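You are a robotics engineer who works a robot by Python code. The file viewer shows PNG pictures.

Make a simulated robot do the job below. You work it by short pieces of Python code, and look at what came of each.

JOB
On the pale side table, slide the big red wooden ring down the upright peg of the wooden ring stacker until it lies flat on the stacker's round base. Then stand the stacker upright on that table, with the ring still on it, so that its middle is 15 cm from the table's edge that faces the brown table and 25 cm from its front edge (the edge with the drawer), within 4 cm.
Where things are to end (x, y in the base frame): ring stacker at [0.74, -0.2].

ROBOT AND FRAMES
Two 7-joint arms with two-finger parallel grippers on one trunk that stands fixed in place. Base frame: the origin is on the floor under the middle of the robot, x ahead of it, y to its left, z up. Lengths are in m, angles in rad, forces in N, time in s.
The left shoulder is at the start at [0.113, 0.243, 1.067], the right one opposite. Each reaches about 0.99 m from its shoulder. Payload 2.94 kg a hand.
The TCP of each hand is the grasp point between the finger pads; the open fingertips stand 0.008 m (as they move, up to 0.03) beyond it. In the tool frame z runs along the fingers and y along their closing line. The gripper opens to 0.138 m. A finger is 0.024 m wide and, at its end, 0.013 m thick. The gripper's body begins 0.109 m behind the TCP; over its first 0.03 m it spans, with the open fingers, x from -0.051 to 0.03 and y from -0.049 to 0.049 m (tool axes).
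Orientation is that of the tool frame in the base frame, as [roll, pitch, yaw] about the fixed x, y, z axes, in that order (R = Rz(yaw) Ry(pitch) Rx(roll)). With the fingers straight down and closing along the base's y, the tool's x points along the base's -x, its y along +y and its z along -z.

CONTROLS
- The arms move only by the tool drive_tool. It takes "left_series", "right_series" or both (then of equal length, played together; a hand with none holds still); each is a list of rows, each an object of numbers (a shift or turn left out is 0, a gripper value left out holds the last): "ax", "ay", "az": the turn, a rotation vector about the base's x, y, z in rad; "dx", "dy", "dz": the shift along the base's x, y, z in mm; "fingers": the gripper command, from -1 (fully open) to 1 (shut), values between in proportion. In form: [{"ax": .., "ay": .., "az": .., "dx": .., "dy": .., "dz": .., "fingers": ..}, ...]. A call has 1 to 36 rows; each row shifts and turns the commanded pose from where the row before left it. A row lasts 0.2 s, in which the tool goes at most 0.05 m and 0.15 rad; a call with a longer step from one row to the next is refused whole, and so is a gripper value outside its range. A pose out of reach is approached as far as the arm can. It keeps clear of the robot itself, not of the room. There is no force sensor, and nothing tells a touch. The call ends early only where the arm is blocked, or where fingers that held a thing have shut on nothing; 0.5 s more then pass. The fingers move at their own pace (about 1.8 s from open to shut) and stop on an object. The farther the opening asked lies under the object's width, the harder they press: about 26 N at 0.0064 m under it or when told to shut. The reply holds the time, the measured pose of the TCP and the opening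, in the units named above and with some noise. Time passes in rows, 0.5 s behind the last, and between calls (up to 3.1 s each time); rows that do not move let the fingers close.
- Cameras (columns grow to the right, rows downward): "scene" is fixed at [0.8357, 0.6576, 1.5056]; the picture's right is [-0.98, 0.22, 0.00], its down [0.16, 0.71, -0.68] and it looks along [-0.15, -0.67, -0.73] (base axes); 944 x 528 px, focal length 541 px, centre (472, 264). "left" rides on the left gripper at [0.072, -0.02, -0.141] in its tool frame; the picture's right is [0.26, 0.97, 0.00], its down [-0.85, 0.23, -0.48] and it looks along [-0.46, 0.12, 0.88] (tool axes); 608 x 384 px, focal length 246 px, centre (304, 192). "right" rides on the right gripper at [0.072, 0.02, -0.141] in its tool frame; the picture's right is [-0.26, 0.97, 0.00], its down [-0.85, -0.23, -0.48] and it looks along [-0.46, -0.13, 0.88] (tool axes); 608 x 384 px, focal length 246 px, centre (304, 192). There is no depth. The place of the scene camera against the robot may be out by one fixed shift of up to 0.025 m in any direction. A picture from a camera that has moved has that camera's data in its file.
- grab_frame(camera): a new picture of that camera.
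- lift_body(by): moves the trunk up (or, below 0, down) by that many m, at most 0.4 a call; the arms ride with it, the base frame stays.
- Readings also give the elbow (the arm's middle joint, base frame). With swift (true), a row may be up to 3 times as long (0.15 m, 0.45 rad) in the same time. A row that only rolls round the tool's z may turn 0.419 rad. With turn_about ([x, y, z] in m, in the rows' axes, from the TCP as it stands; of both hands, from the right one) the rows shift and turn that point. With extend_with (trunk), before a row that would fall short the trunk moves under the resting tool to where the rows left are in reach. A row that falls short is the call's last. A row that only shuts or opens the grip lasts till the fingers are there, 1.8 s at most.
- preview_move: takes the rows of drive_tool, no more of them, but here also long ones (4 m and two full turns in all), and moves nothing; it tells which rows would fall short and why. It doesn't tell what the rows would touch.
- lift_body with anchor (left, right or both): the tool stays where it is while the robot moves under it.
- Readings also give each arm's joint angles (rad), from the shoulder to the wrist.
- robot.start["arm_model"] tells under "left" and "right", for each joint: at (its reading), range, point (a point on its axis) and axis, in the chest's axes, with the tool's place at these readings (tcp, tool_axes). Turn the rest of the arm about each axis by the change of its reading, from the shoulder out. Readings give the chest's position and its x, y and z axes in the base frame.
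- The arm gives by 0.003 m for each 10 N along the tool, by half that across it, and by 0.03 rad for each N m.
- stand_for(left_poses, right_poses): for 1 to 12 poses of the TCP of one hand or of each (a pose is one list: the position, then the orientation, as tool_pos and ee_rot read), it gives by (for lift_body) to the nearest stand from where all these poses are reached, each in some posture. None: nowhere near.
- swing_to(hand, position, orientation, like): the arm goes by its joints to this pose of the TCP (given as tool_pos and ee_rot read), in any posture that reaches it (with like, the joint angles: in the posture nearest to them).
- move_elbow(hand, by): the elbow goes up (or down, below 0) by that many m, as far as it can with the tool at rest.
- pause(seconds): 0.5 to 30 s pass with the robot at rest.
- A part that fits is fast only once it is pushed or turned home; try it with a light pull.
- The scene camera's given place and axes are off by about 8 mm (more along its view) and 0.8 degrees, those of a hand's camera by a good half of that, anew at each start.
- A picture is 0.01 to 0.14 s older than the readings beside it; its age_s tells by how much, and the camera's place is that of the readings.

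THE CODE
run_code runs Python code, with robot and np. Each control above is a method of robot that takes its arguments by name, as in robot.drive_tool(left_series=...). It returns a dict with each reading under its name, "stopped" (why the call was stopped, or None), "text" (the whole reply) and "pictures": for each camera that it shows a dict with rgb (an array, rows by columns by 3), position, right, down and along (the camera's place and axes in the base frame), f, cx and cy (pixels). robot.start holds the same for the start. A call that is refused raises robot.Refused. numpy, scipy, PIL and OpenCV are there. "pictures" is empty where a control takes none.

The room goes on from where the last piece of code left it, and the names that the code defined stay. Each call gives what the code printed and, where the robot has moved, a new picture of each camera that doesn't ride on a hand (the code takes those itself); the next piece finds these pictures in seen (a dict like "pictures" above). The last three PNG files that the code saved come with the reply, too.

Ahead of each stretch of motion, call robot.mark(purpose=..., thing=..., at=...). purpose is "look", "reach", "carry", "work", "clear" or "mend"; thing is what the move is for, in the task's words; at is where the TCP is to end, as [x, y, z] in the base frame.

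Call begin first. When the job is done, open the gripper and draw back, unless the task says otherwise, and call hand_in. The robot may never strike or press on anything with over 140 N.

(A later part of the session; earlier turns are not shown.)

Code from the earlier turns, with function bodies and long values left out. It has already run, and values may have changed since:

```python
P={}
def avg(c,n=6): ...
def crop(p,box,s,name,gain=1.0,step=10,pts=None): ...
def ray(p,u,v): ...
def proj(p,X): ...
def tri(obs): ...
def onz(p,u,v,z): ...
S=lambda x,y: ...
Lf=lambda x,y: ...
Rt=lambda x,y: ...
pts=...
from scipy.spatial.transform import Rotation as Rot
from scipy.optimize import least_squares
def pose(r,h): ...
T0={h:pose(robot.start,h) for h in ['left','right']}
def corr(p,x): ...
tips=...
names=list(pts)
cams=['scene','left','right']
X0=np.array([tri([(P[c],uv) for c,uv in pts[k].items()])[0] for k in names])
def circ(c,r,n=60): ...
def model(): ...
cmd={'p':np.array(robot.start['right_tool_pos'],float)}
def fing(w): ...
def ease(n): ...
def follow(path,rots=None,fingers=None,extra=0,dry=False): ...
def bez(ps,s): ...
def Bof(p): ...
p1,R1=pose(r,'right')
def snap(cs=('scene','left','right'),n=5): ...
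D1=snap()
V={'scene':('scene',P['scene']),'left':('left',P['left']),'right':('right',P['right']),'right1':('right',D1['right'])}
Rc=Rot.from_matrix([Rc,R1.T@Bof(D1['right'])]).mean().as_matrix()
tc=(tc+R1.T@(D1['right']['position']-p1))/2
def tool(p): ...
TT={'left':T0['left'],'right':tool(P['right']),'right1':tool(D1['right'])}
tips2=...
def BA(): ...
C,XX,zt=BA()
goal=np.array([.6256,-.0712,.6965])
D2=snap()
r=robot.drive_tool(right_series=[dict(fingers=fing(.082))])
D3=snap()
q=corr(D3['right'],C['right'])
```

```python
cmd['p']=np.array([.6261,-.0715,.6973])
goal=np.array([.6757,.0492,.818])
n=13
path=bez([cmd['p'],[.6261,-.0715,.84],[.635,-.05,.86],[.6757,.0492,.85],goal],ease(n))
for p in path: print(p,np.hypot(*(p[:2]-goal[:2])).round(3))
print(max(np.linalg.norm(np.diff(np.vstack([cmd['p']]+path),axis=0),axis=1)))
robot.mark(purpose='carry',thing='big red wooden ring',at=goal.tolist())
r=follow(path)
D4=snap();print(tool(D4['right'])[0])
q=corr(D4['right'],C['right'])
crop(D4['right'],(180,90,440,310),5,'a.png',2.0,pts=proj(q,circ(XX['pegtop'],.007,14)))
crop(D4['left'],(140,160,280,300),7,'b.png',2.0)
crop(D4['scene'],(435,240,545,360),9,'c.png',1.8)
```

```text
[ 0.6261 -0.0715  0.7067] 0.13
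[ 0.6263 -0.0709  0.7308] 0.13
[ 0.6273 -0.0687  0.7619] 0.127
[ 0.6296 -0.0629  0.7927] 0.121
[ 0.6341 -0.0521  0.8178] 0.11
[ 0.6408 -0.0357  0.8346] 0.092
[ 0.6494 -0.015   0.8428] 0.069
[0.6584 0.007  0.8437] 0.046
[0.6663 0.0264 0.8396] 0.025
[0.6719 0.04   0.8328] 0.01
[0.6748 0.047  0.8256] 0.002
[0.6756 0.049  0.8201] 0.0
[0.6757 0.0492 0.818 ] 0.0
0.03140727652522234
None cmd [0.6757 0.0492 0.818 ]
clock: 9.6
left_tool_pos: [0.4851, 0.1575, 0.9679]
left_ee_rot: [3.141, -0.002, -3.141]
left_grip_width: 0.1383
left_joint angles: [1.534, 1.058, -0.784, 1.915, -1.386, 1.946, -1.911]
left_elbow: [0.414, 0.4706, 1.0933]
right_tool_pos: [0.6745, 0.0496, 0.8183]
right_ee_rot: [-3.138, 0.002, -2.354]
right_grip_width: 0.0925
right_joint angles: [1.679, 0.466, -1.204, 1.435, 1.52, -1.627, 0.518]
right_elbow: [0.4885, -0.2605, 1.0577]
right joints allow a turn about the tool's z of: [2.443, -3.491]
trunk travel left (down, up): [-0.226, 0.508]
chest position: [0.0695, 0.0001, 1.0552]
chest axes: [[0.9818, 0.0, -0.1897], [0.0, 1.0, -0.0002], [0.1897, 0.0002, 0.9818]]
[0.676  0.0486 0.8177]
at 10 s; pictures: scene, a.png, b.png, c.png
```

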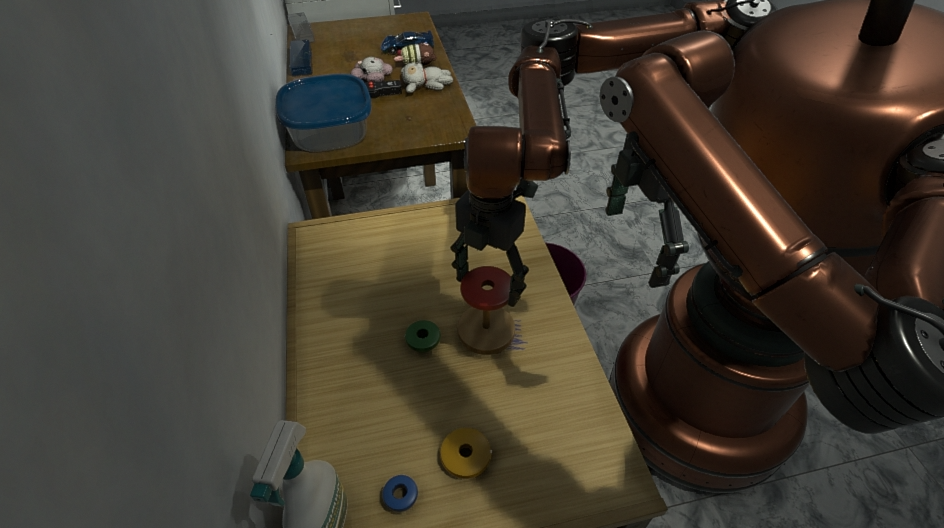

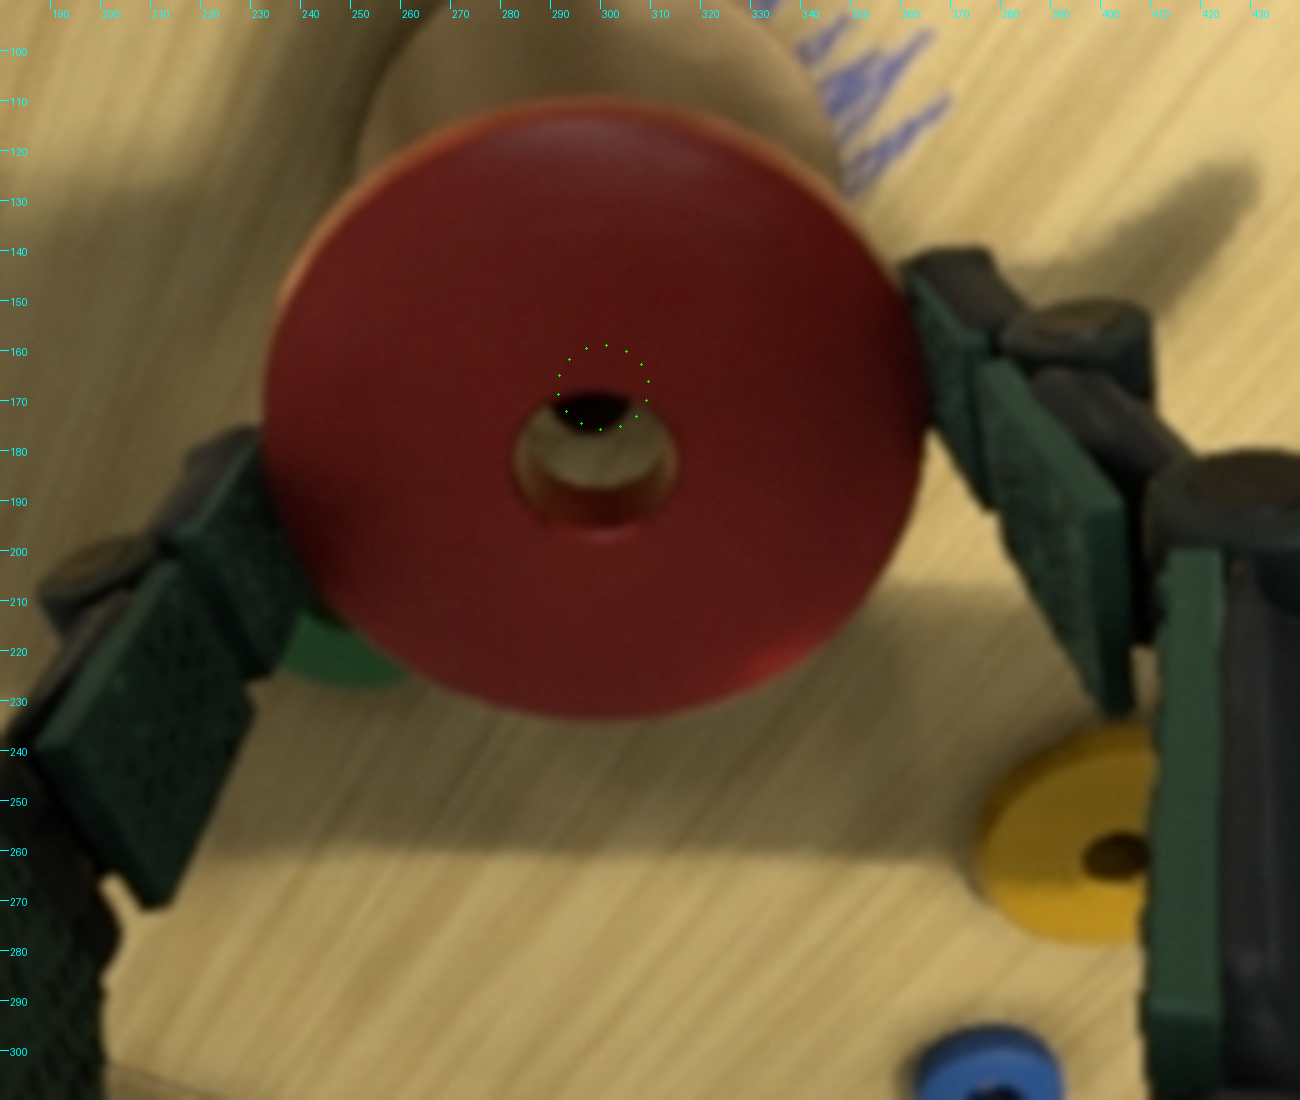

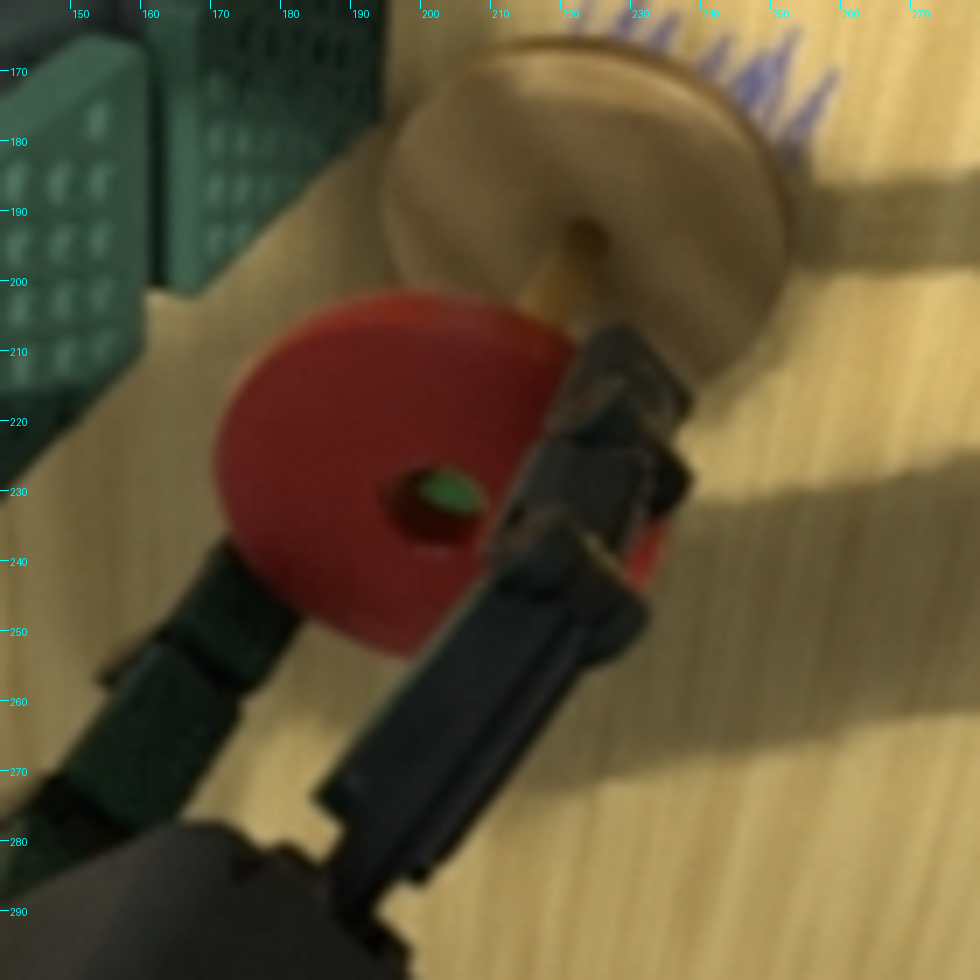

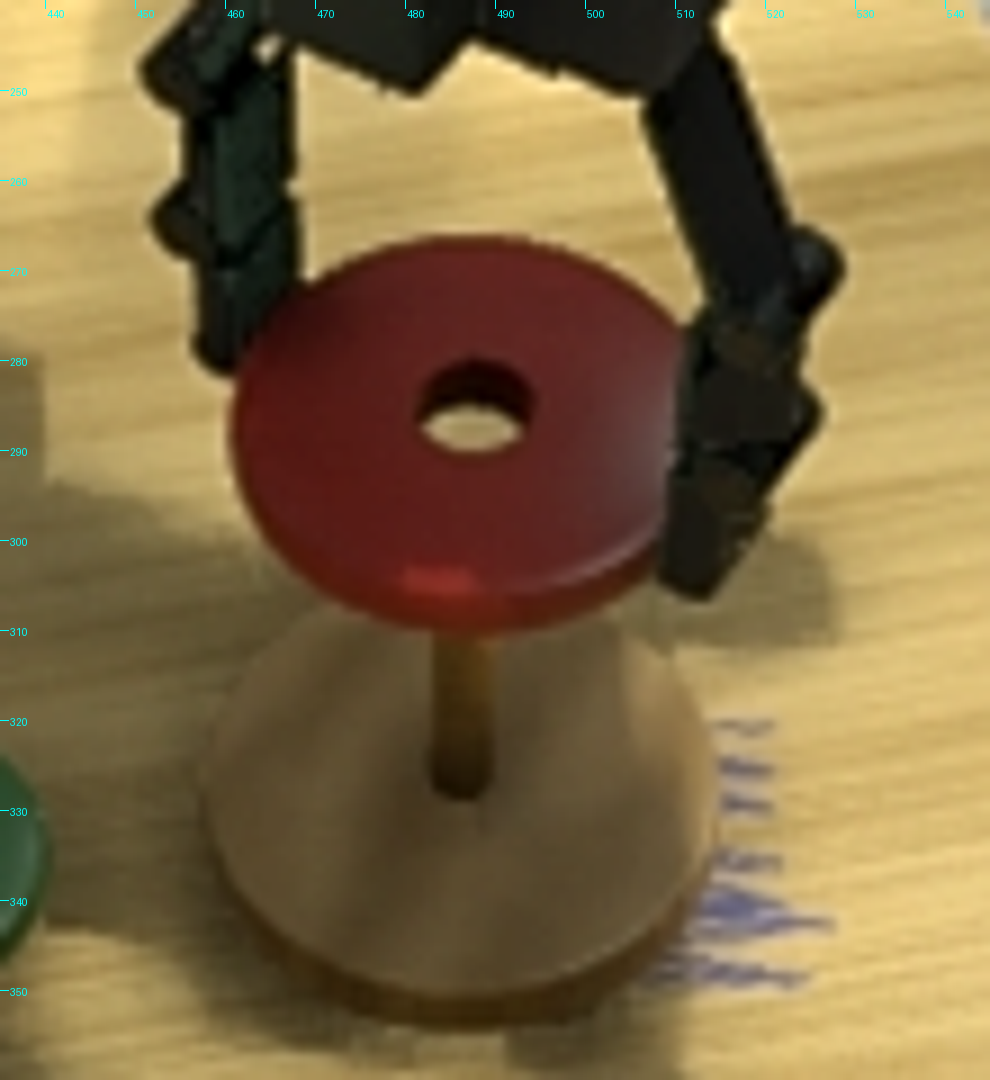

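```python
Q={c:corr(P[c],C[c]) for c in cams}
hs=(435+476/9,240+406/9);hl=(140+433/7,160+505/7);hr=(180+596/5,90+462/5)
print(tri([(Q['scene'],hs),(Q['left'],hl),(q,hr)]))
H,_=tri([(Q['scene'],hs),(Q['left'],hl)]);print(H,XX['pegtop'],XX['pegbase'])
print(onz(q,*hr,H[2]),onz(q,298.5,168.3,XX['pegtop'][2]))
crop(D4['right'],(270,150,330,210),15,'a.png',2.5)
```

```text
(array([0.6755, 0.0499, 0.8051]), [array([-0.8, -0.4]), array([0.3, 0.4]), array([ 1.5, -2. ])])
[0.6745 0.05   0.8047] [0.6752 0.0494 0.7836] [0.676  0.0491 0.6864]
[0.6775 0.0499 0.8047] [0.6766 0.0482 0.7836]
at 10 s; pictures: a.png
```

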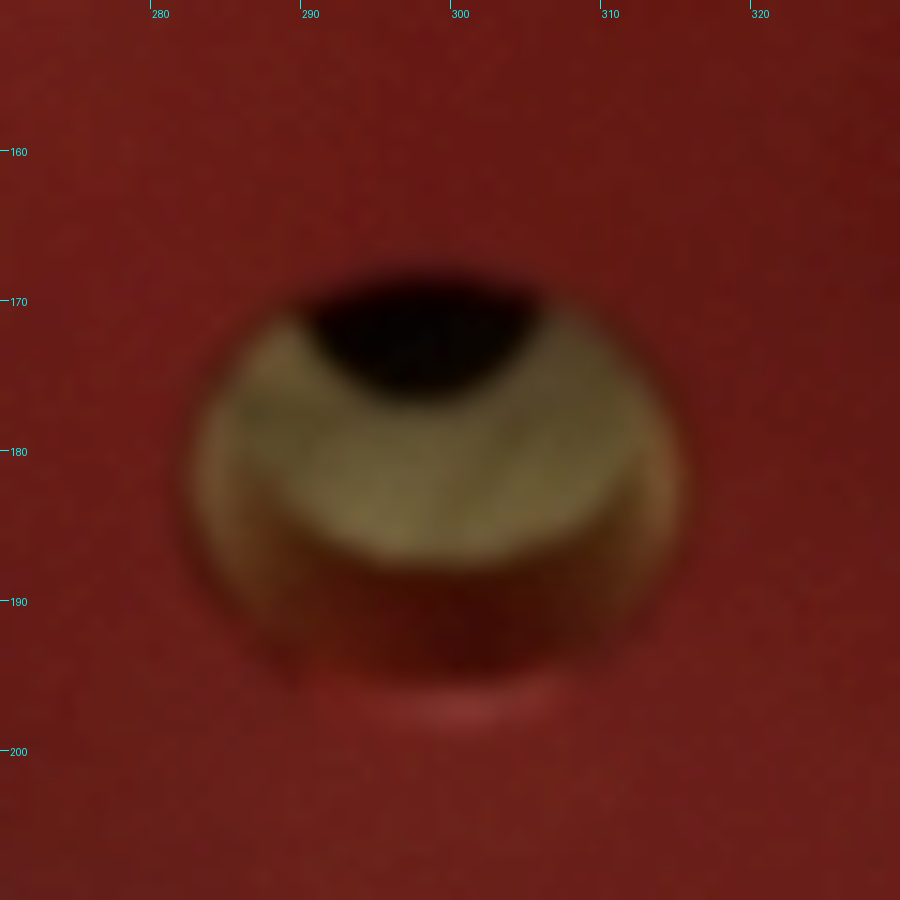

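```python
robot.mark(purpose='work',thing='big red wooden ring',at=[.676,.0484,.714])
goal=np.array([.6758,.0484,.788])
r=follow(bez([cmd['p'],[.6758,.0484,.808],goal],ease(6)))
D5=snap();print(tool(D5['right'])[0])
q=corr(D5['right'],C['right'])
crop(D5['right'],(180,90,440,310),5,'a.png',2.0,pts=proj(q,circ(XX['pegtop'],.007,14)))
crop(D5['left'],(140,160,280,300),7,'b.png',2.0)
crop(D5['scene'],(435,240,545,360),9,'c.png',1.8)
```

```text
None cmd [0.6758 0.0484 0.788 ]
clock: 11.1
left_tool_pos: [0.485, 0.1574, 0.968]
left_ee_rot: [3.141, -0.002, -3.141]
left_grip_width: 0.1383
left_joint angles: [1.536, 1.058, -0.784, 1.915, -1.386, 1.946, -1.911]
left_elbow: [0.414, 0.4706, 1.0933]
right_tool_pos: [0.6755, 0.0486, 0.7897]
right_ee_rot: [-3.139, 0.002, -2.355]
right_grip_width: 0.0925
right_joint angles: [1.651, 0.459, -1.241, 1.429, 1.497, -1.581, 0.511]
right_elbow: [0.4873, -0.2558, 1.0433]
right joints allow a turn about the tool's z of: [2.443, -3.491]
trunk travel left (down, up): [-0.226, 0.508]
chest position: [0.0696, 0.0001, 1.0551]
chest axes: [[0.9818, 0.0, -0.1898], [0.0, 1.0, -0.0002], [0.1898, 0.0001, 0.9818]]
[0.6761 0.0475 0.7875]
at 11 s; pictures: scene, a.png, b.png, c.png
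```

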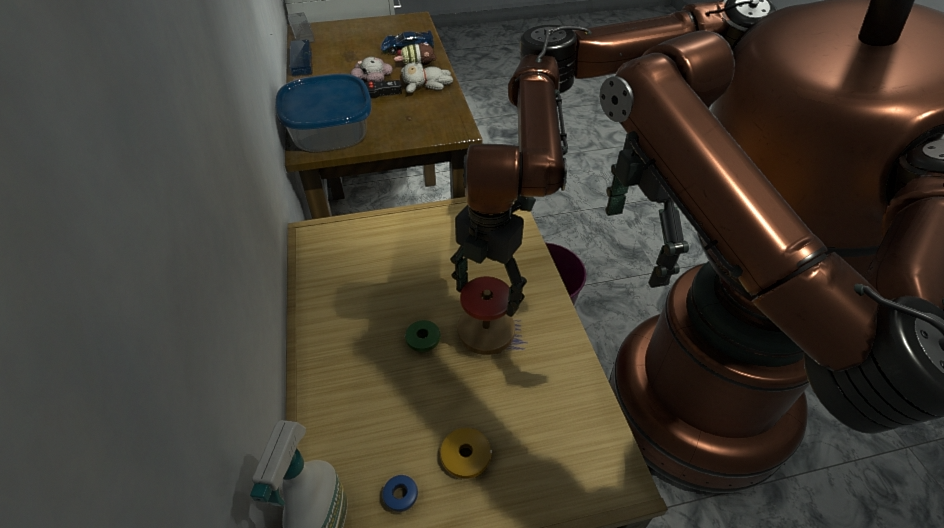

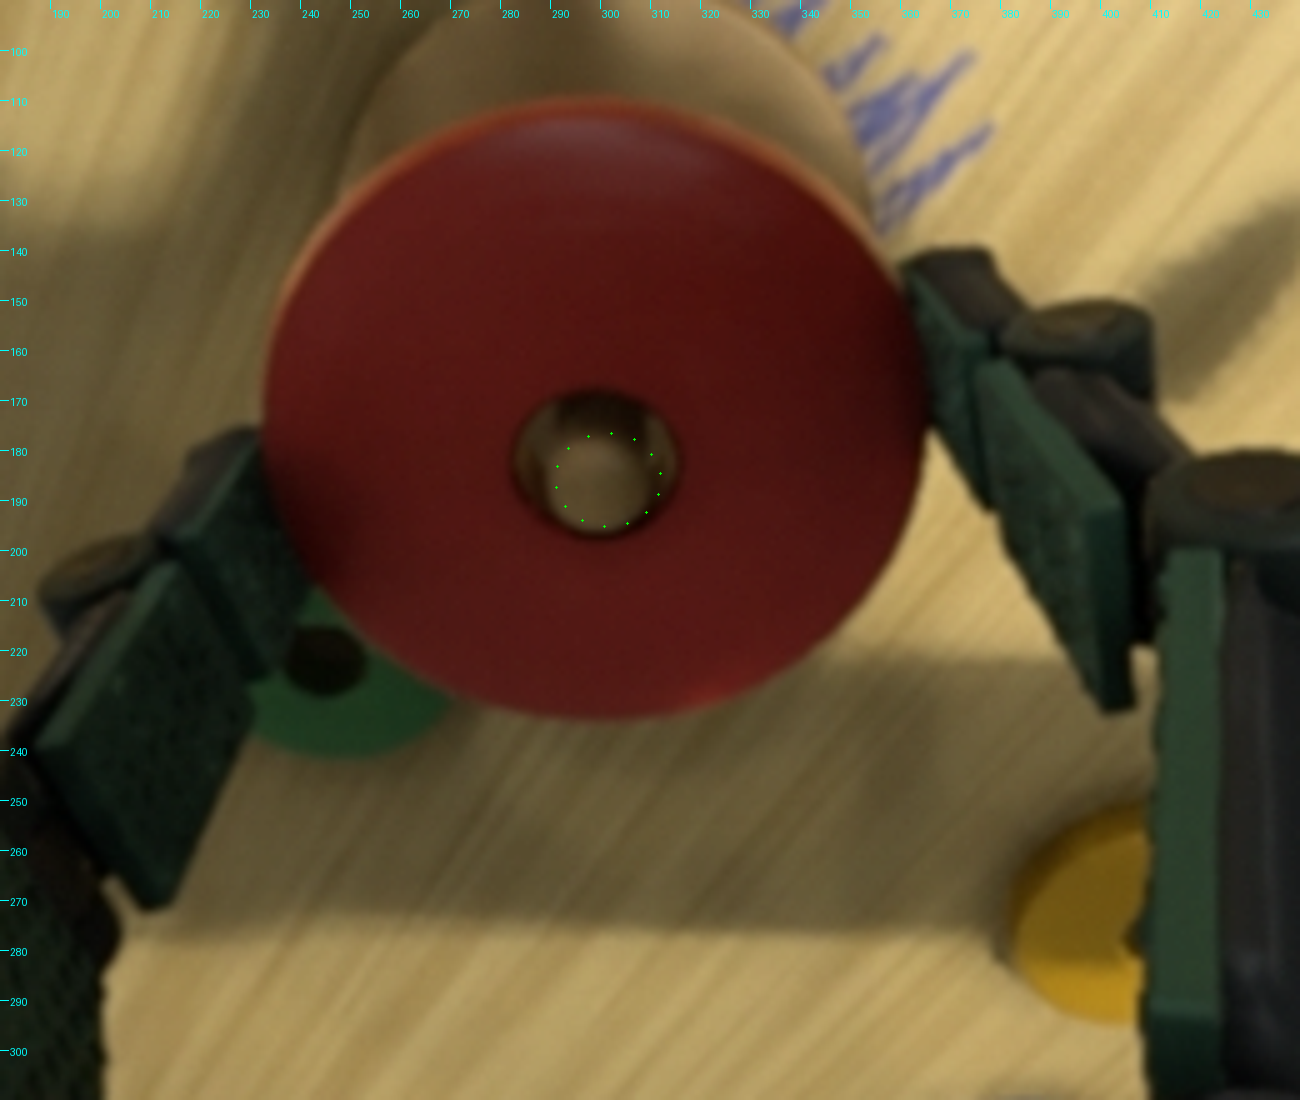

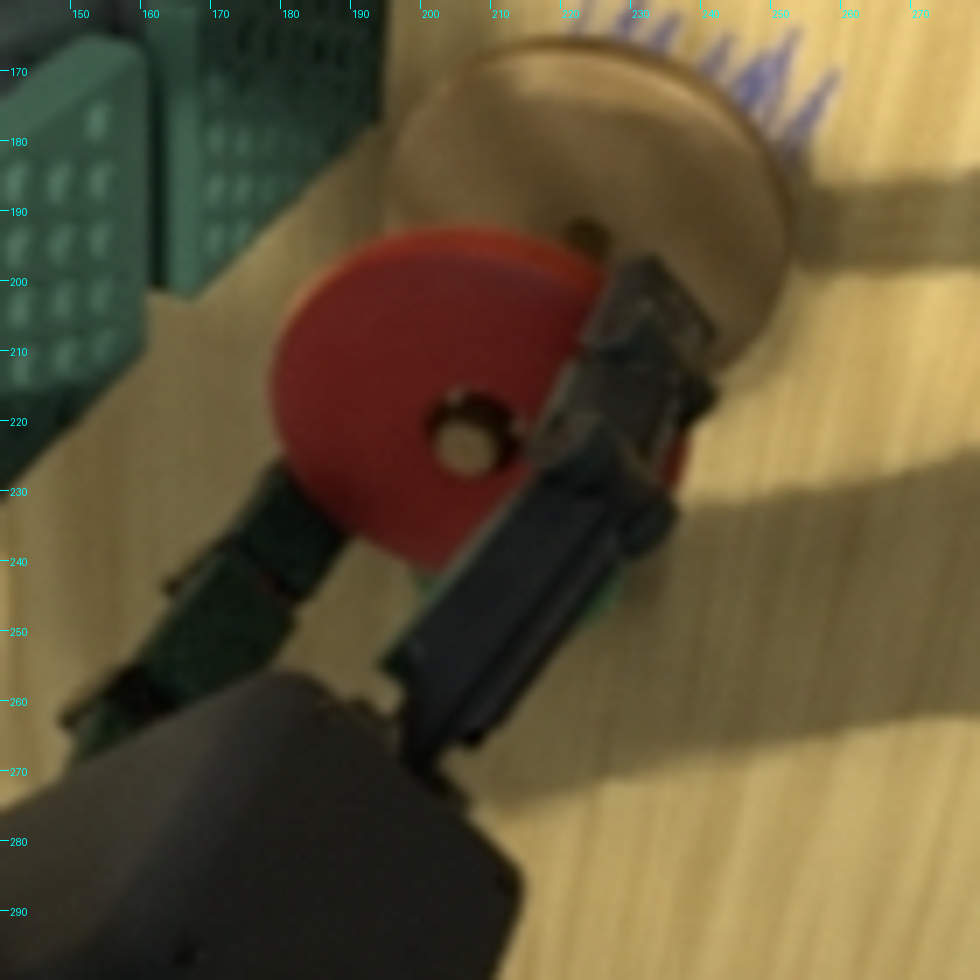

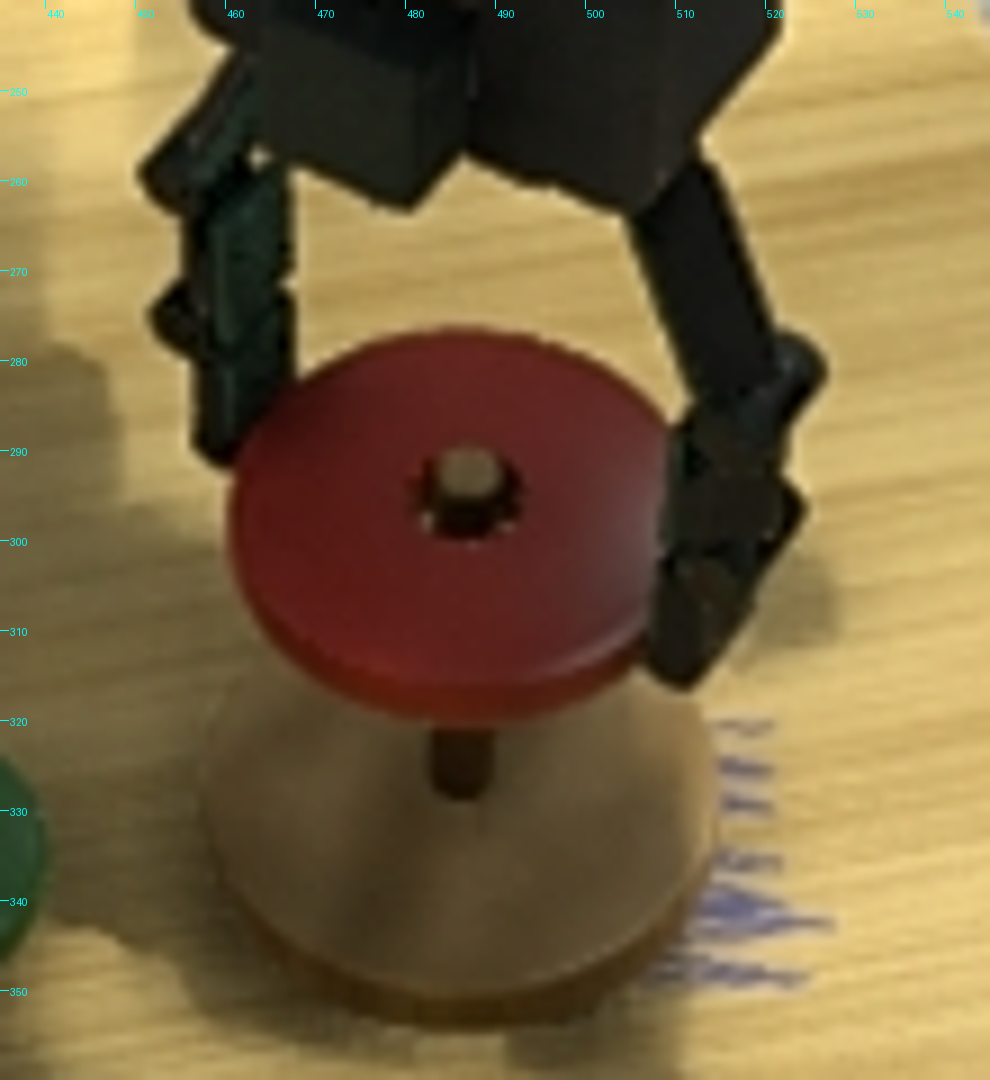

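```python
goal=np.array([.6760,.0484,.7133])
r=follow(bez([cmd['p'],goal],ease(9)))
D6=snap();print(tool(D6['right'])[0])
q=corr(D6['right'],C['right'])
crop(D6['right'],(180,90,440,340),4,'a.png',2.0,pts=proj(q,circ(XX['pegtop'],.007,14)))
crop(D6['left'],(160,140,300,280),7,'b.png',2.0,pts=proj(Q['left'],circ(XX['pegbase']+[0,0,.015],.0108,14)))
crop(D6['scene'],(435,250,545,370),9,'c.png',1.8,pts=proj(Q['scene'],circ(XX['pegbase']+[0,0,.015],.0108,14)))
```

```text
None cmd [0.676  0.0484 0.7133]
clock: 13.2
left_tool_pos: [0.4851, 0.1575, 0.968]
left_ee_rot: [3.141, -0.002, -3.141]
left_grip_width: 0.1383
left_joint angles: [1.536, 1.058, -0.784, 1.915, -1.386, 1.946, -1.911]
left_elbow: [0.414, 0.4706, 1.0933]
right_tool_pos: [0.6745, 0.0496, 0.7131]
right_ee_rot: [-3.139, 0.002, -2.355]
right_grip_width: 0.0925
right_joint angles: [1.555, 0.414, -1.295, 1.388, 1.407, -1.496, 0.496]
right_elbow: [0.482, -0.2556, 1.0042]
right joints allow a turn about the tool's z of: [2.793, -3.491]
trunk travel left (down, up): [-0.226, 0.508]
chest position: [0.0696, 0.0002, 1.0551]
chest axes: [[0.9818, -0.0001, -0.1899], [0.0, 1.0, -0.0003], [0.1899, 0.0003, 0.9818]]
[0.6758 0.0478 0.713 ]
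at 13 s; pictures: scene, a.png, b.png, c.png
```

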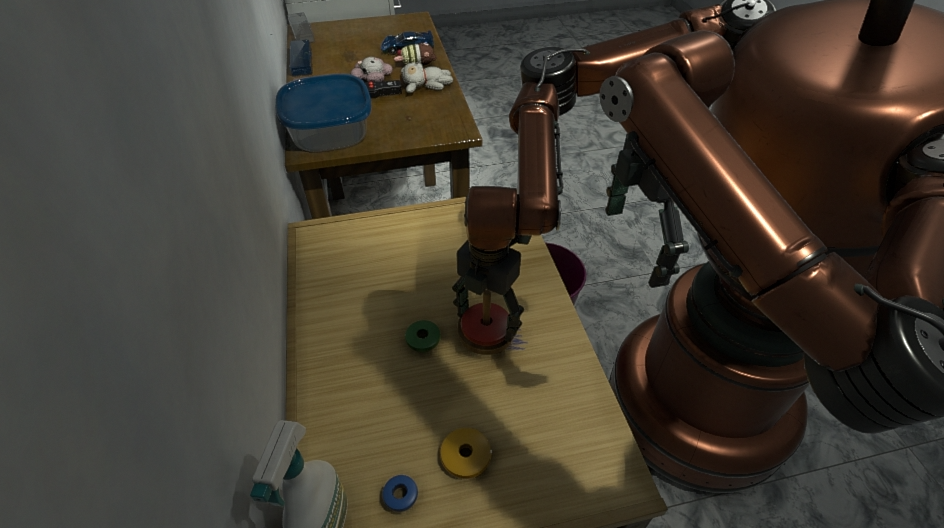

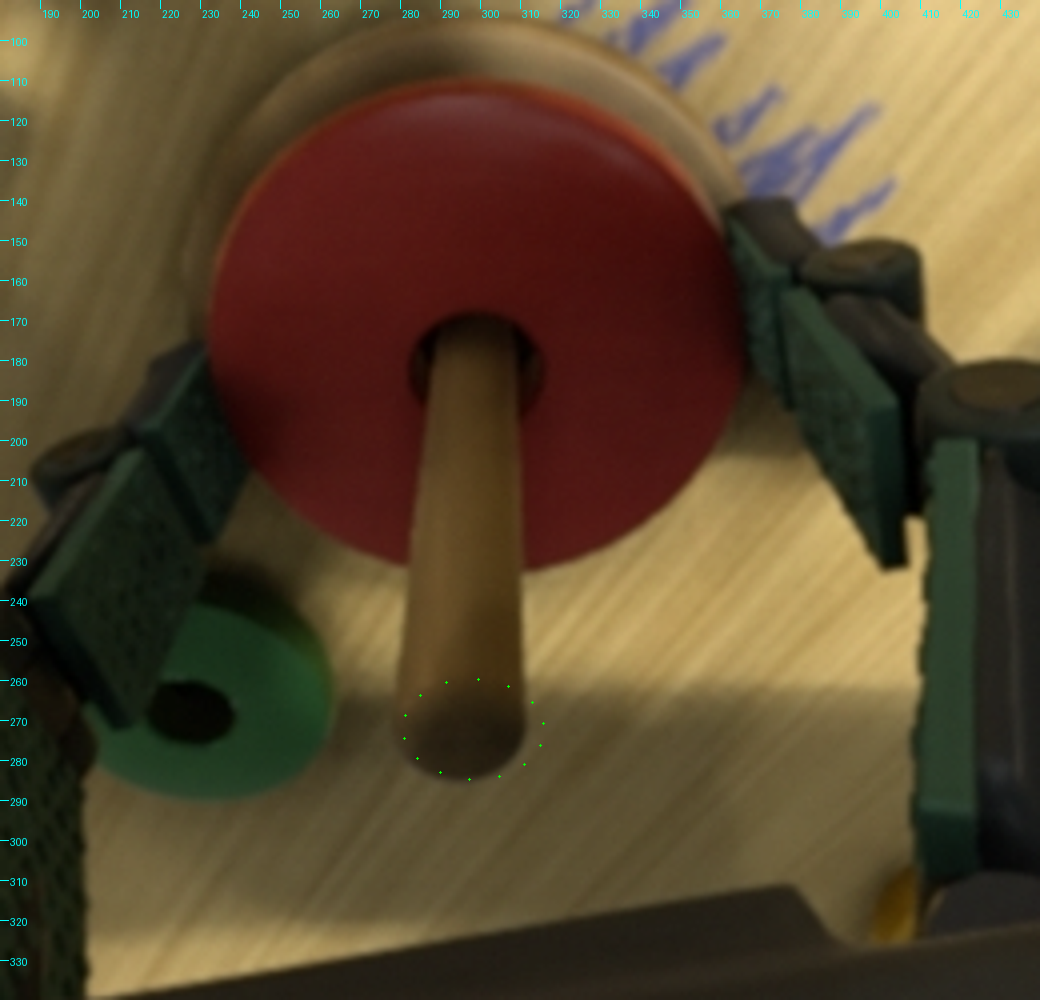

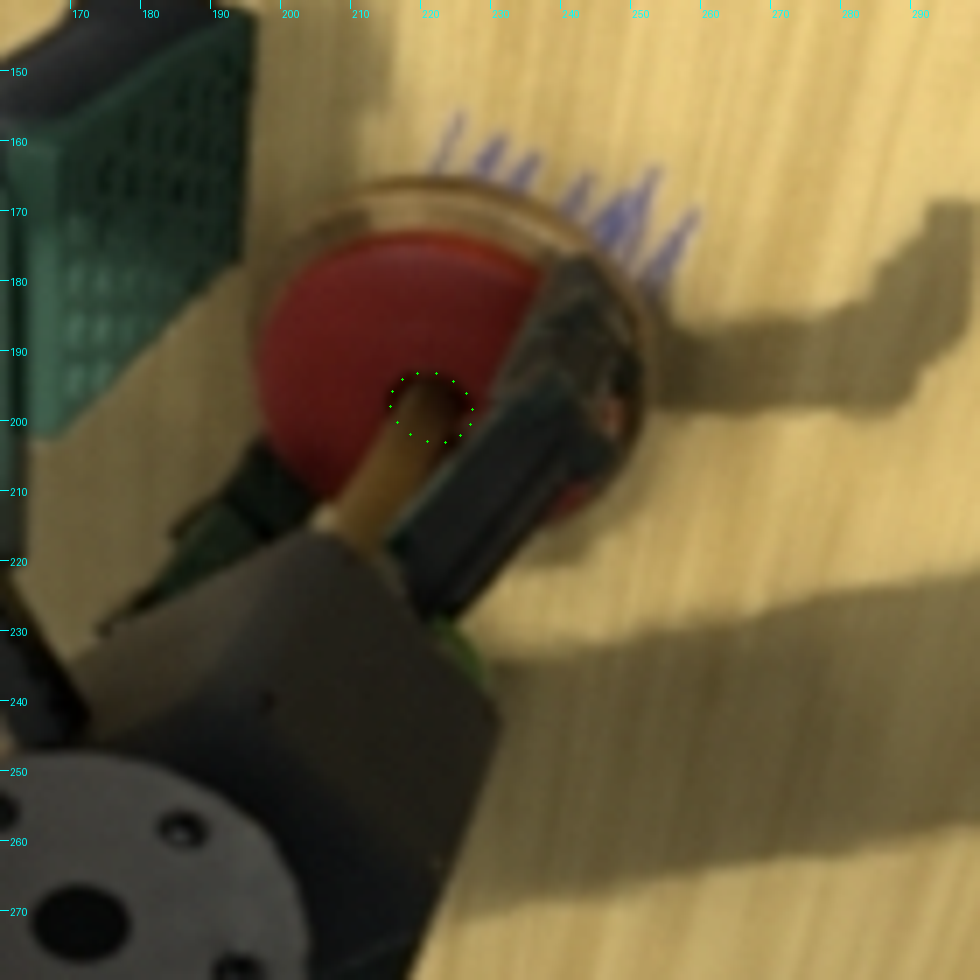

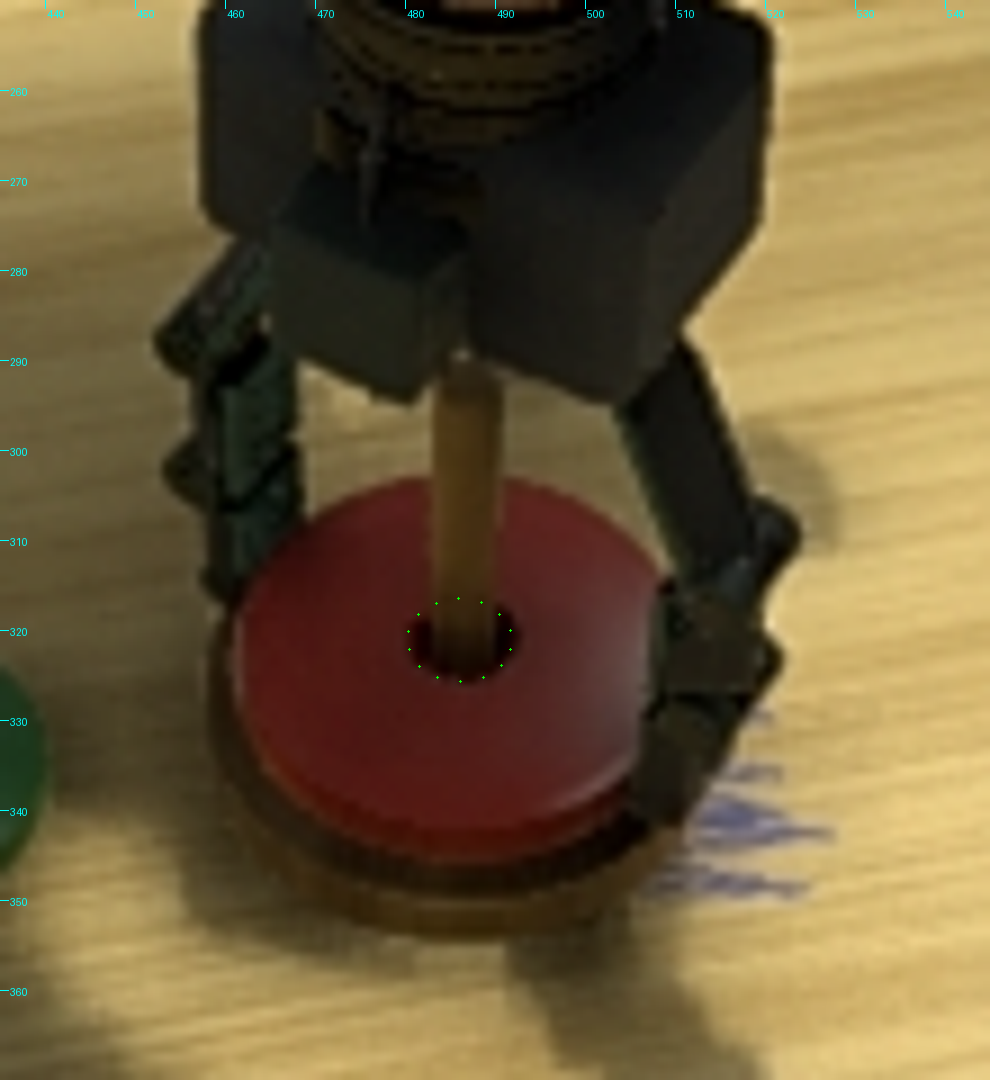

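```python
robot.mark(purpose='clear',thing='big red wooden ring',at=cmd['p'].tolist())
r=robot.drive_tool(right_series=[dict(fingers=fing(.108))]);print(r['right_grip_width'],r['stopped'])
goal=np.array([.6763,.0484,.767])
robot.mark(purpose='reach',thing='wooden ring stacker',at=goal.tolist())
r=follow(bez([cmd['p'],goal],ease(5)),fingers=[None,None,None,None,fing(.045)])
D7=snap();print(tool(D7['right'])[0])
q=corr(D7['right'],C['right'])
crop(D7['right'],(180,60,440,310),4,'a.png',2.0,pts=proj(q,circ(XX['pegtop'],.007,14)))
crop(D7['left'],(160,140,300,280),7,'b.png',2.0,pts=proj(Q['left'],circ(XX['pegbase']+[0,0,.015],.0108,14)))
crop(D7['scene'],(435,250,545,370),9,'c.png',1.8,pts=proj(Q['scene'],circ(XX['pegbase']+[0,0,.015],.0108,14)))
```

```text
0.1077 None
None cmd [0.6763 0.0484 0.767 ]
clock: 16.0
left_tool_pos: [0.485, 0.1574, 0.968]
left_ee_rot: [3.141, -0.002, -3.141]
left_grip_width: 0.1383
left_joint angles: [1.532, 1.058, -0.785, 1.915, -1.388, 1.944, -1.911]
left_elbow: [0.4108, 0.4677, 1.0963]
right_tool_pos: [0.6755, 0.0488, 0.7682]
right_ee_rot: [-3.14, 0.001, -2.356]
right_grip_width: 0.0442
right_joint angles: [1.62, 0.445, -1.255, 1.415, 1.471, -1.557, 0.506]
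right_elbow: [0.4866, -0.253, 1.0318]
right joints allow a turn about the tool's z of: [2.443, -3.491]
trunk travel left (down, up): [-0.226, 0.508]
chest position: [0.0667, 0.0002, 1.0552]
chest axes: [[0.982, 0.0, -0.1888], [0.0, 1.0, -0.0002], [0.1888, 0.0002, 0.982]]
[0.6775 0.0483 0.767 ]
at 16 s; pictures: scene, a.png, b.png, c.png
```

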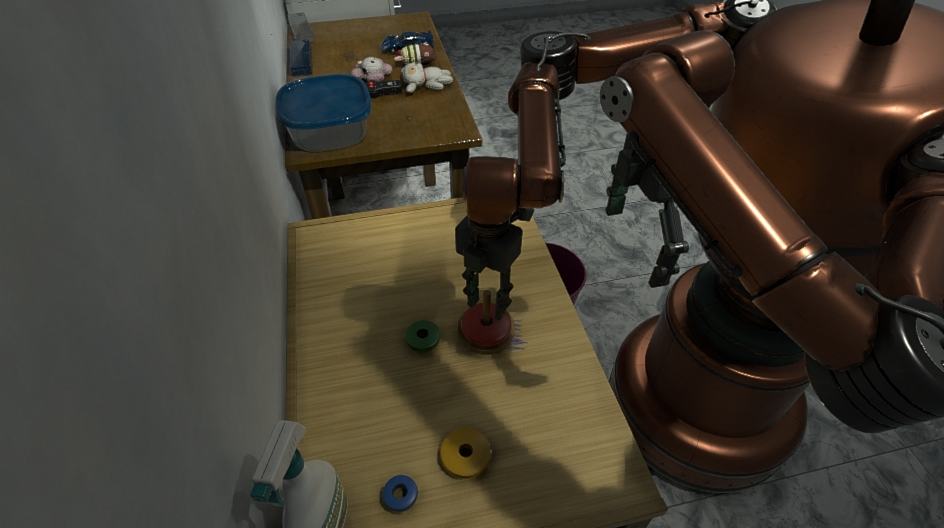

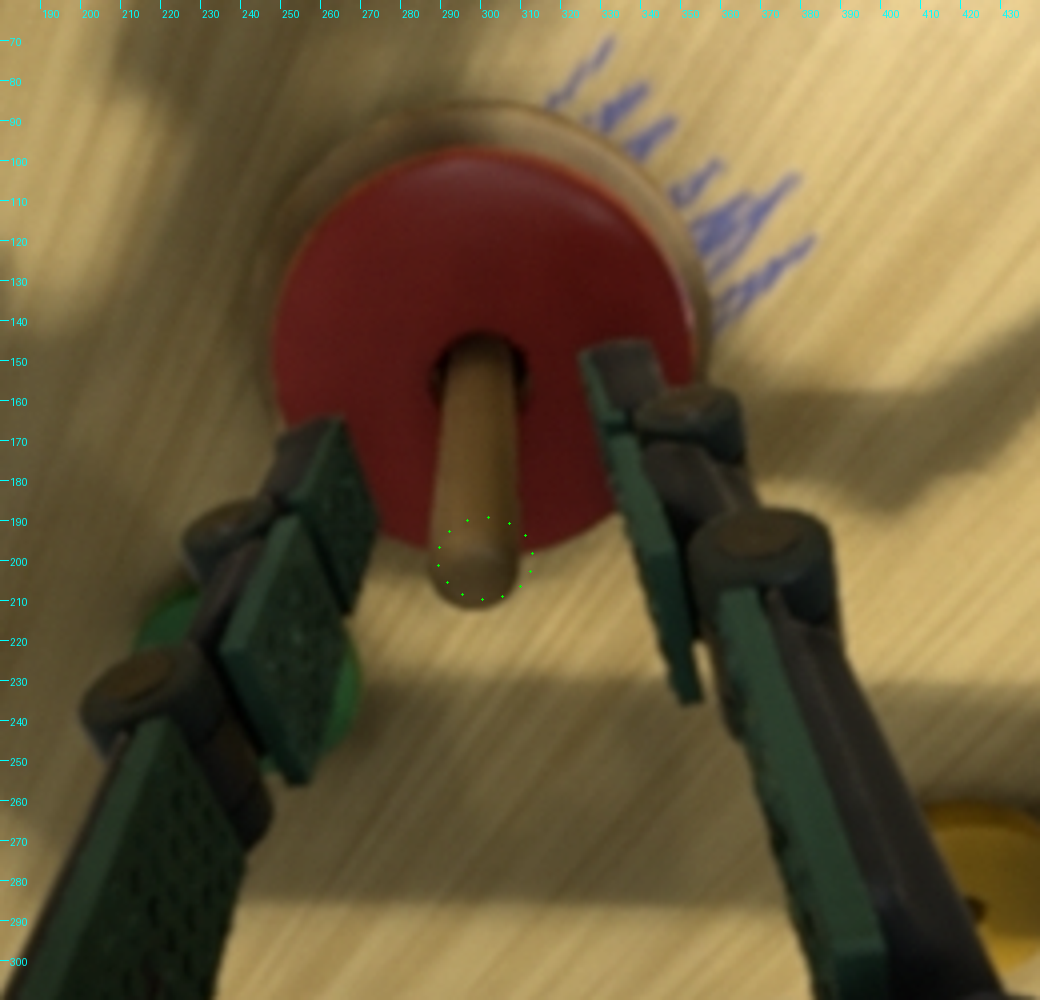

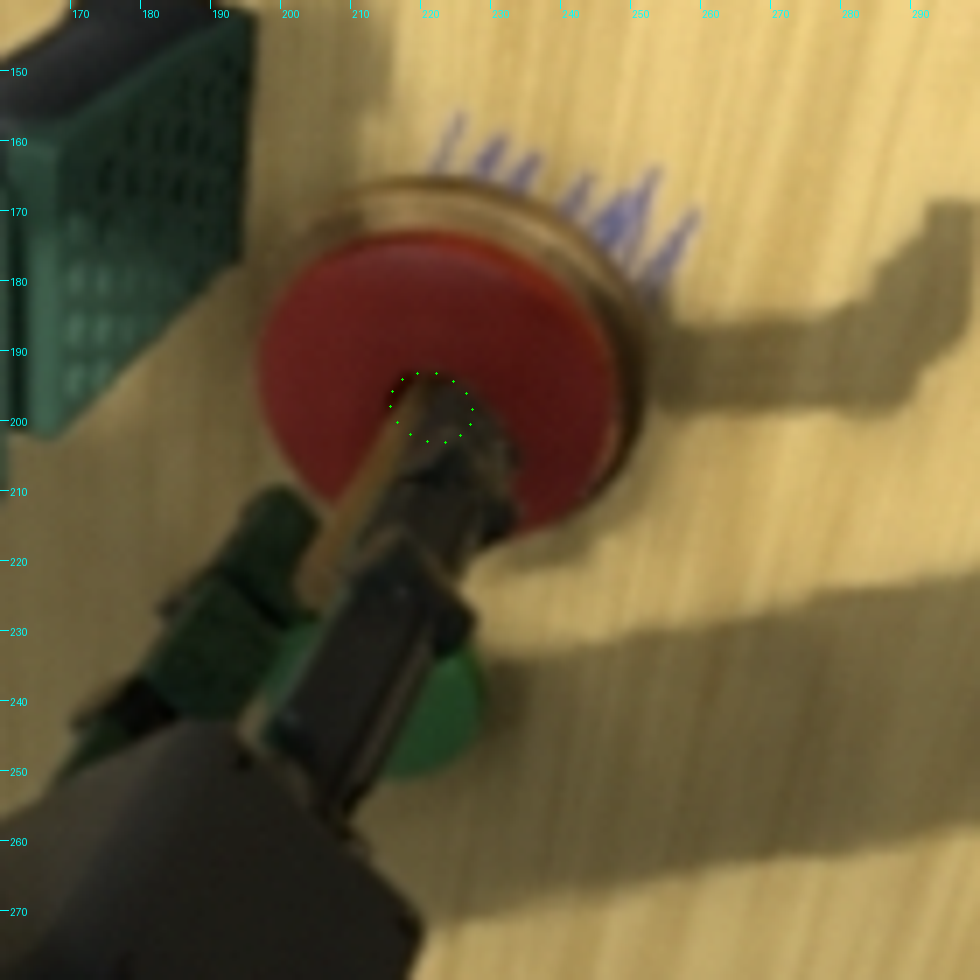

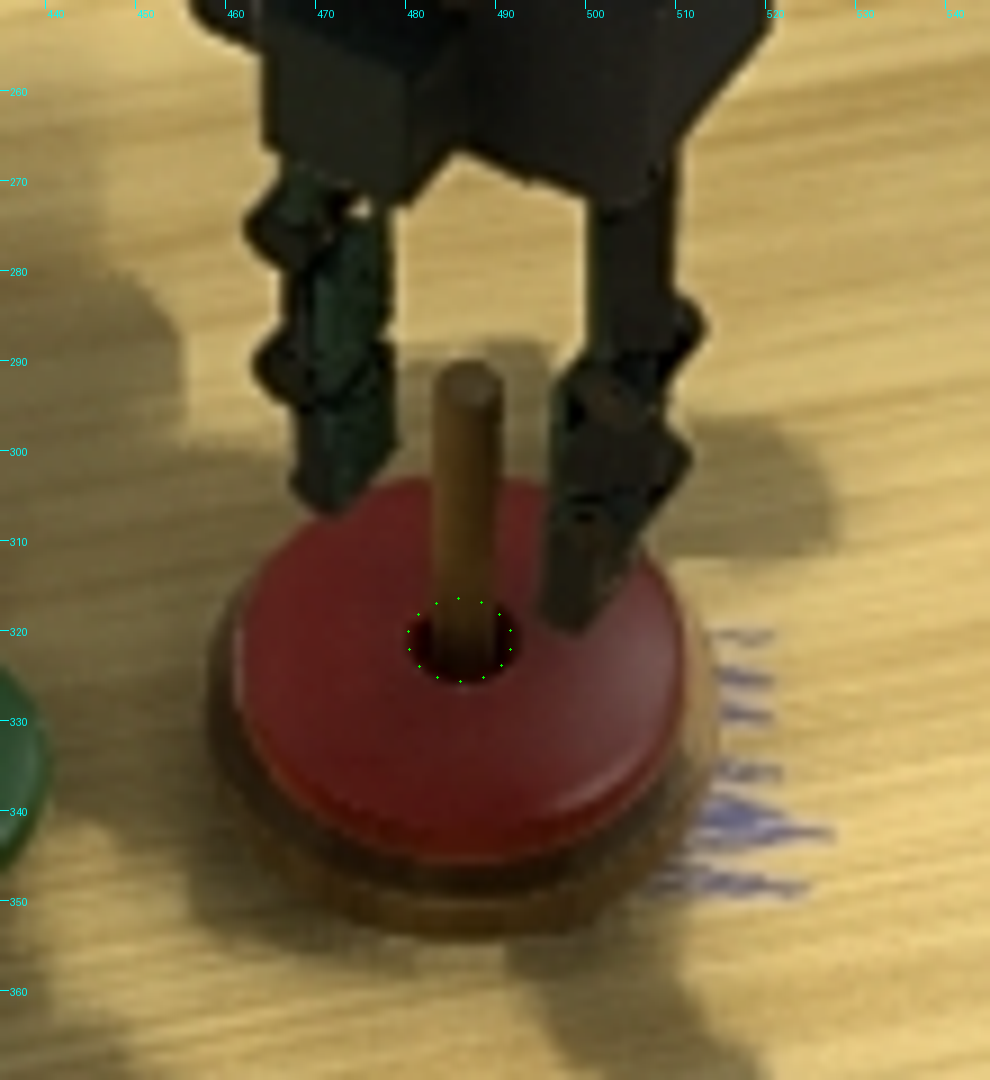

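```python
r=robot.drive_tool(right_series=[dict(fingers=1)]);print(r['text'])
D8=snap();print(tool(D8['right'])[0])
crop(D8['right'],(180,60,440,310),4,'a.png',2.0)
crop(D8['scene'],(435,250,545,370),9,'c.png',1.8)
p0=cmd['p'].copy();goal=np.array([.740,-.1995,.775])
path=bez([p0,p0+[0,0,.065],(p0+goal)/2+[0,0,.045],goal+[0,0,.05],goal],ease(15))
for p in path:print(p)
_=follow(path,dry=True)
```

```text
clock: 16.9
left_tool_pos: [0.4851, 0.1574, 0.9679]
left_ee_rot: [3.141, -0.002, -3.141]
left_grip_width: 0.1383
left_joint angles: [1.532, 1.058, -0.785, 1.915, -1.388, 1.944, -1.911]
left_elbow: [0.4108, 0.4677, 1.0963]
right_tool_pos: [0.6748, 0.0487, 0.7673]
right_ee_rot: [3.141, 0.001, -2.356]
right_grip_width: 0.0141
right_joint angles: [1.62, 0.443, -1.253, 1.414, 1.473, -1.559, 0.506]
right_elbow: [0.4889, -0.2566, 1.0326]
right joints allow a turn about the tool's z of: [2.443, -3.491]
trunk travel left (down, up): [-0.226, 0.508]
chest position: [0.0668, 0.0002, 1.0552]
chest axes: [[0.982, 0.0, -0.1889], [0.0, 1.0, -0.0002], [0.1889, 0.0002, 0.982]]
[0.6766 0.0498 0.7665]
[0.6763 0.0483 0.7702]
[0.6767 0.0467 0.7785]
[0.6782 0.0409 0.7892]
[0.6815 0.0282 0.7998]
[0.6869 0.0071 0.8083]
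[ 0.6944 -0.0221  0.8139]
[ 0.7034 -0.057   0.8164]
[ 0.7129 -0.0941  0.8161]
[ 0.7219 -0.129   0.8133]
[ 0.7294 -0.1582  0.8081]
[ 0.7348 -0.1793  0.8008]
[ 0.7381 -0.192   0.7923]
[ 0.7396 -0.1978  0.7839]
[ 0.74   -0.1994  0.7775]
[ 0.74   -0.1995  0.775 ]
every row is in reach
at 17 s; pictures: scene, a.png, c.png
```

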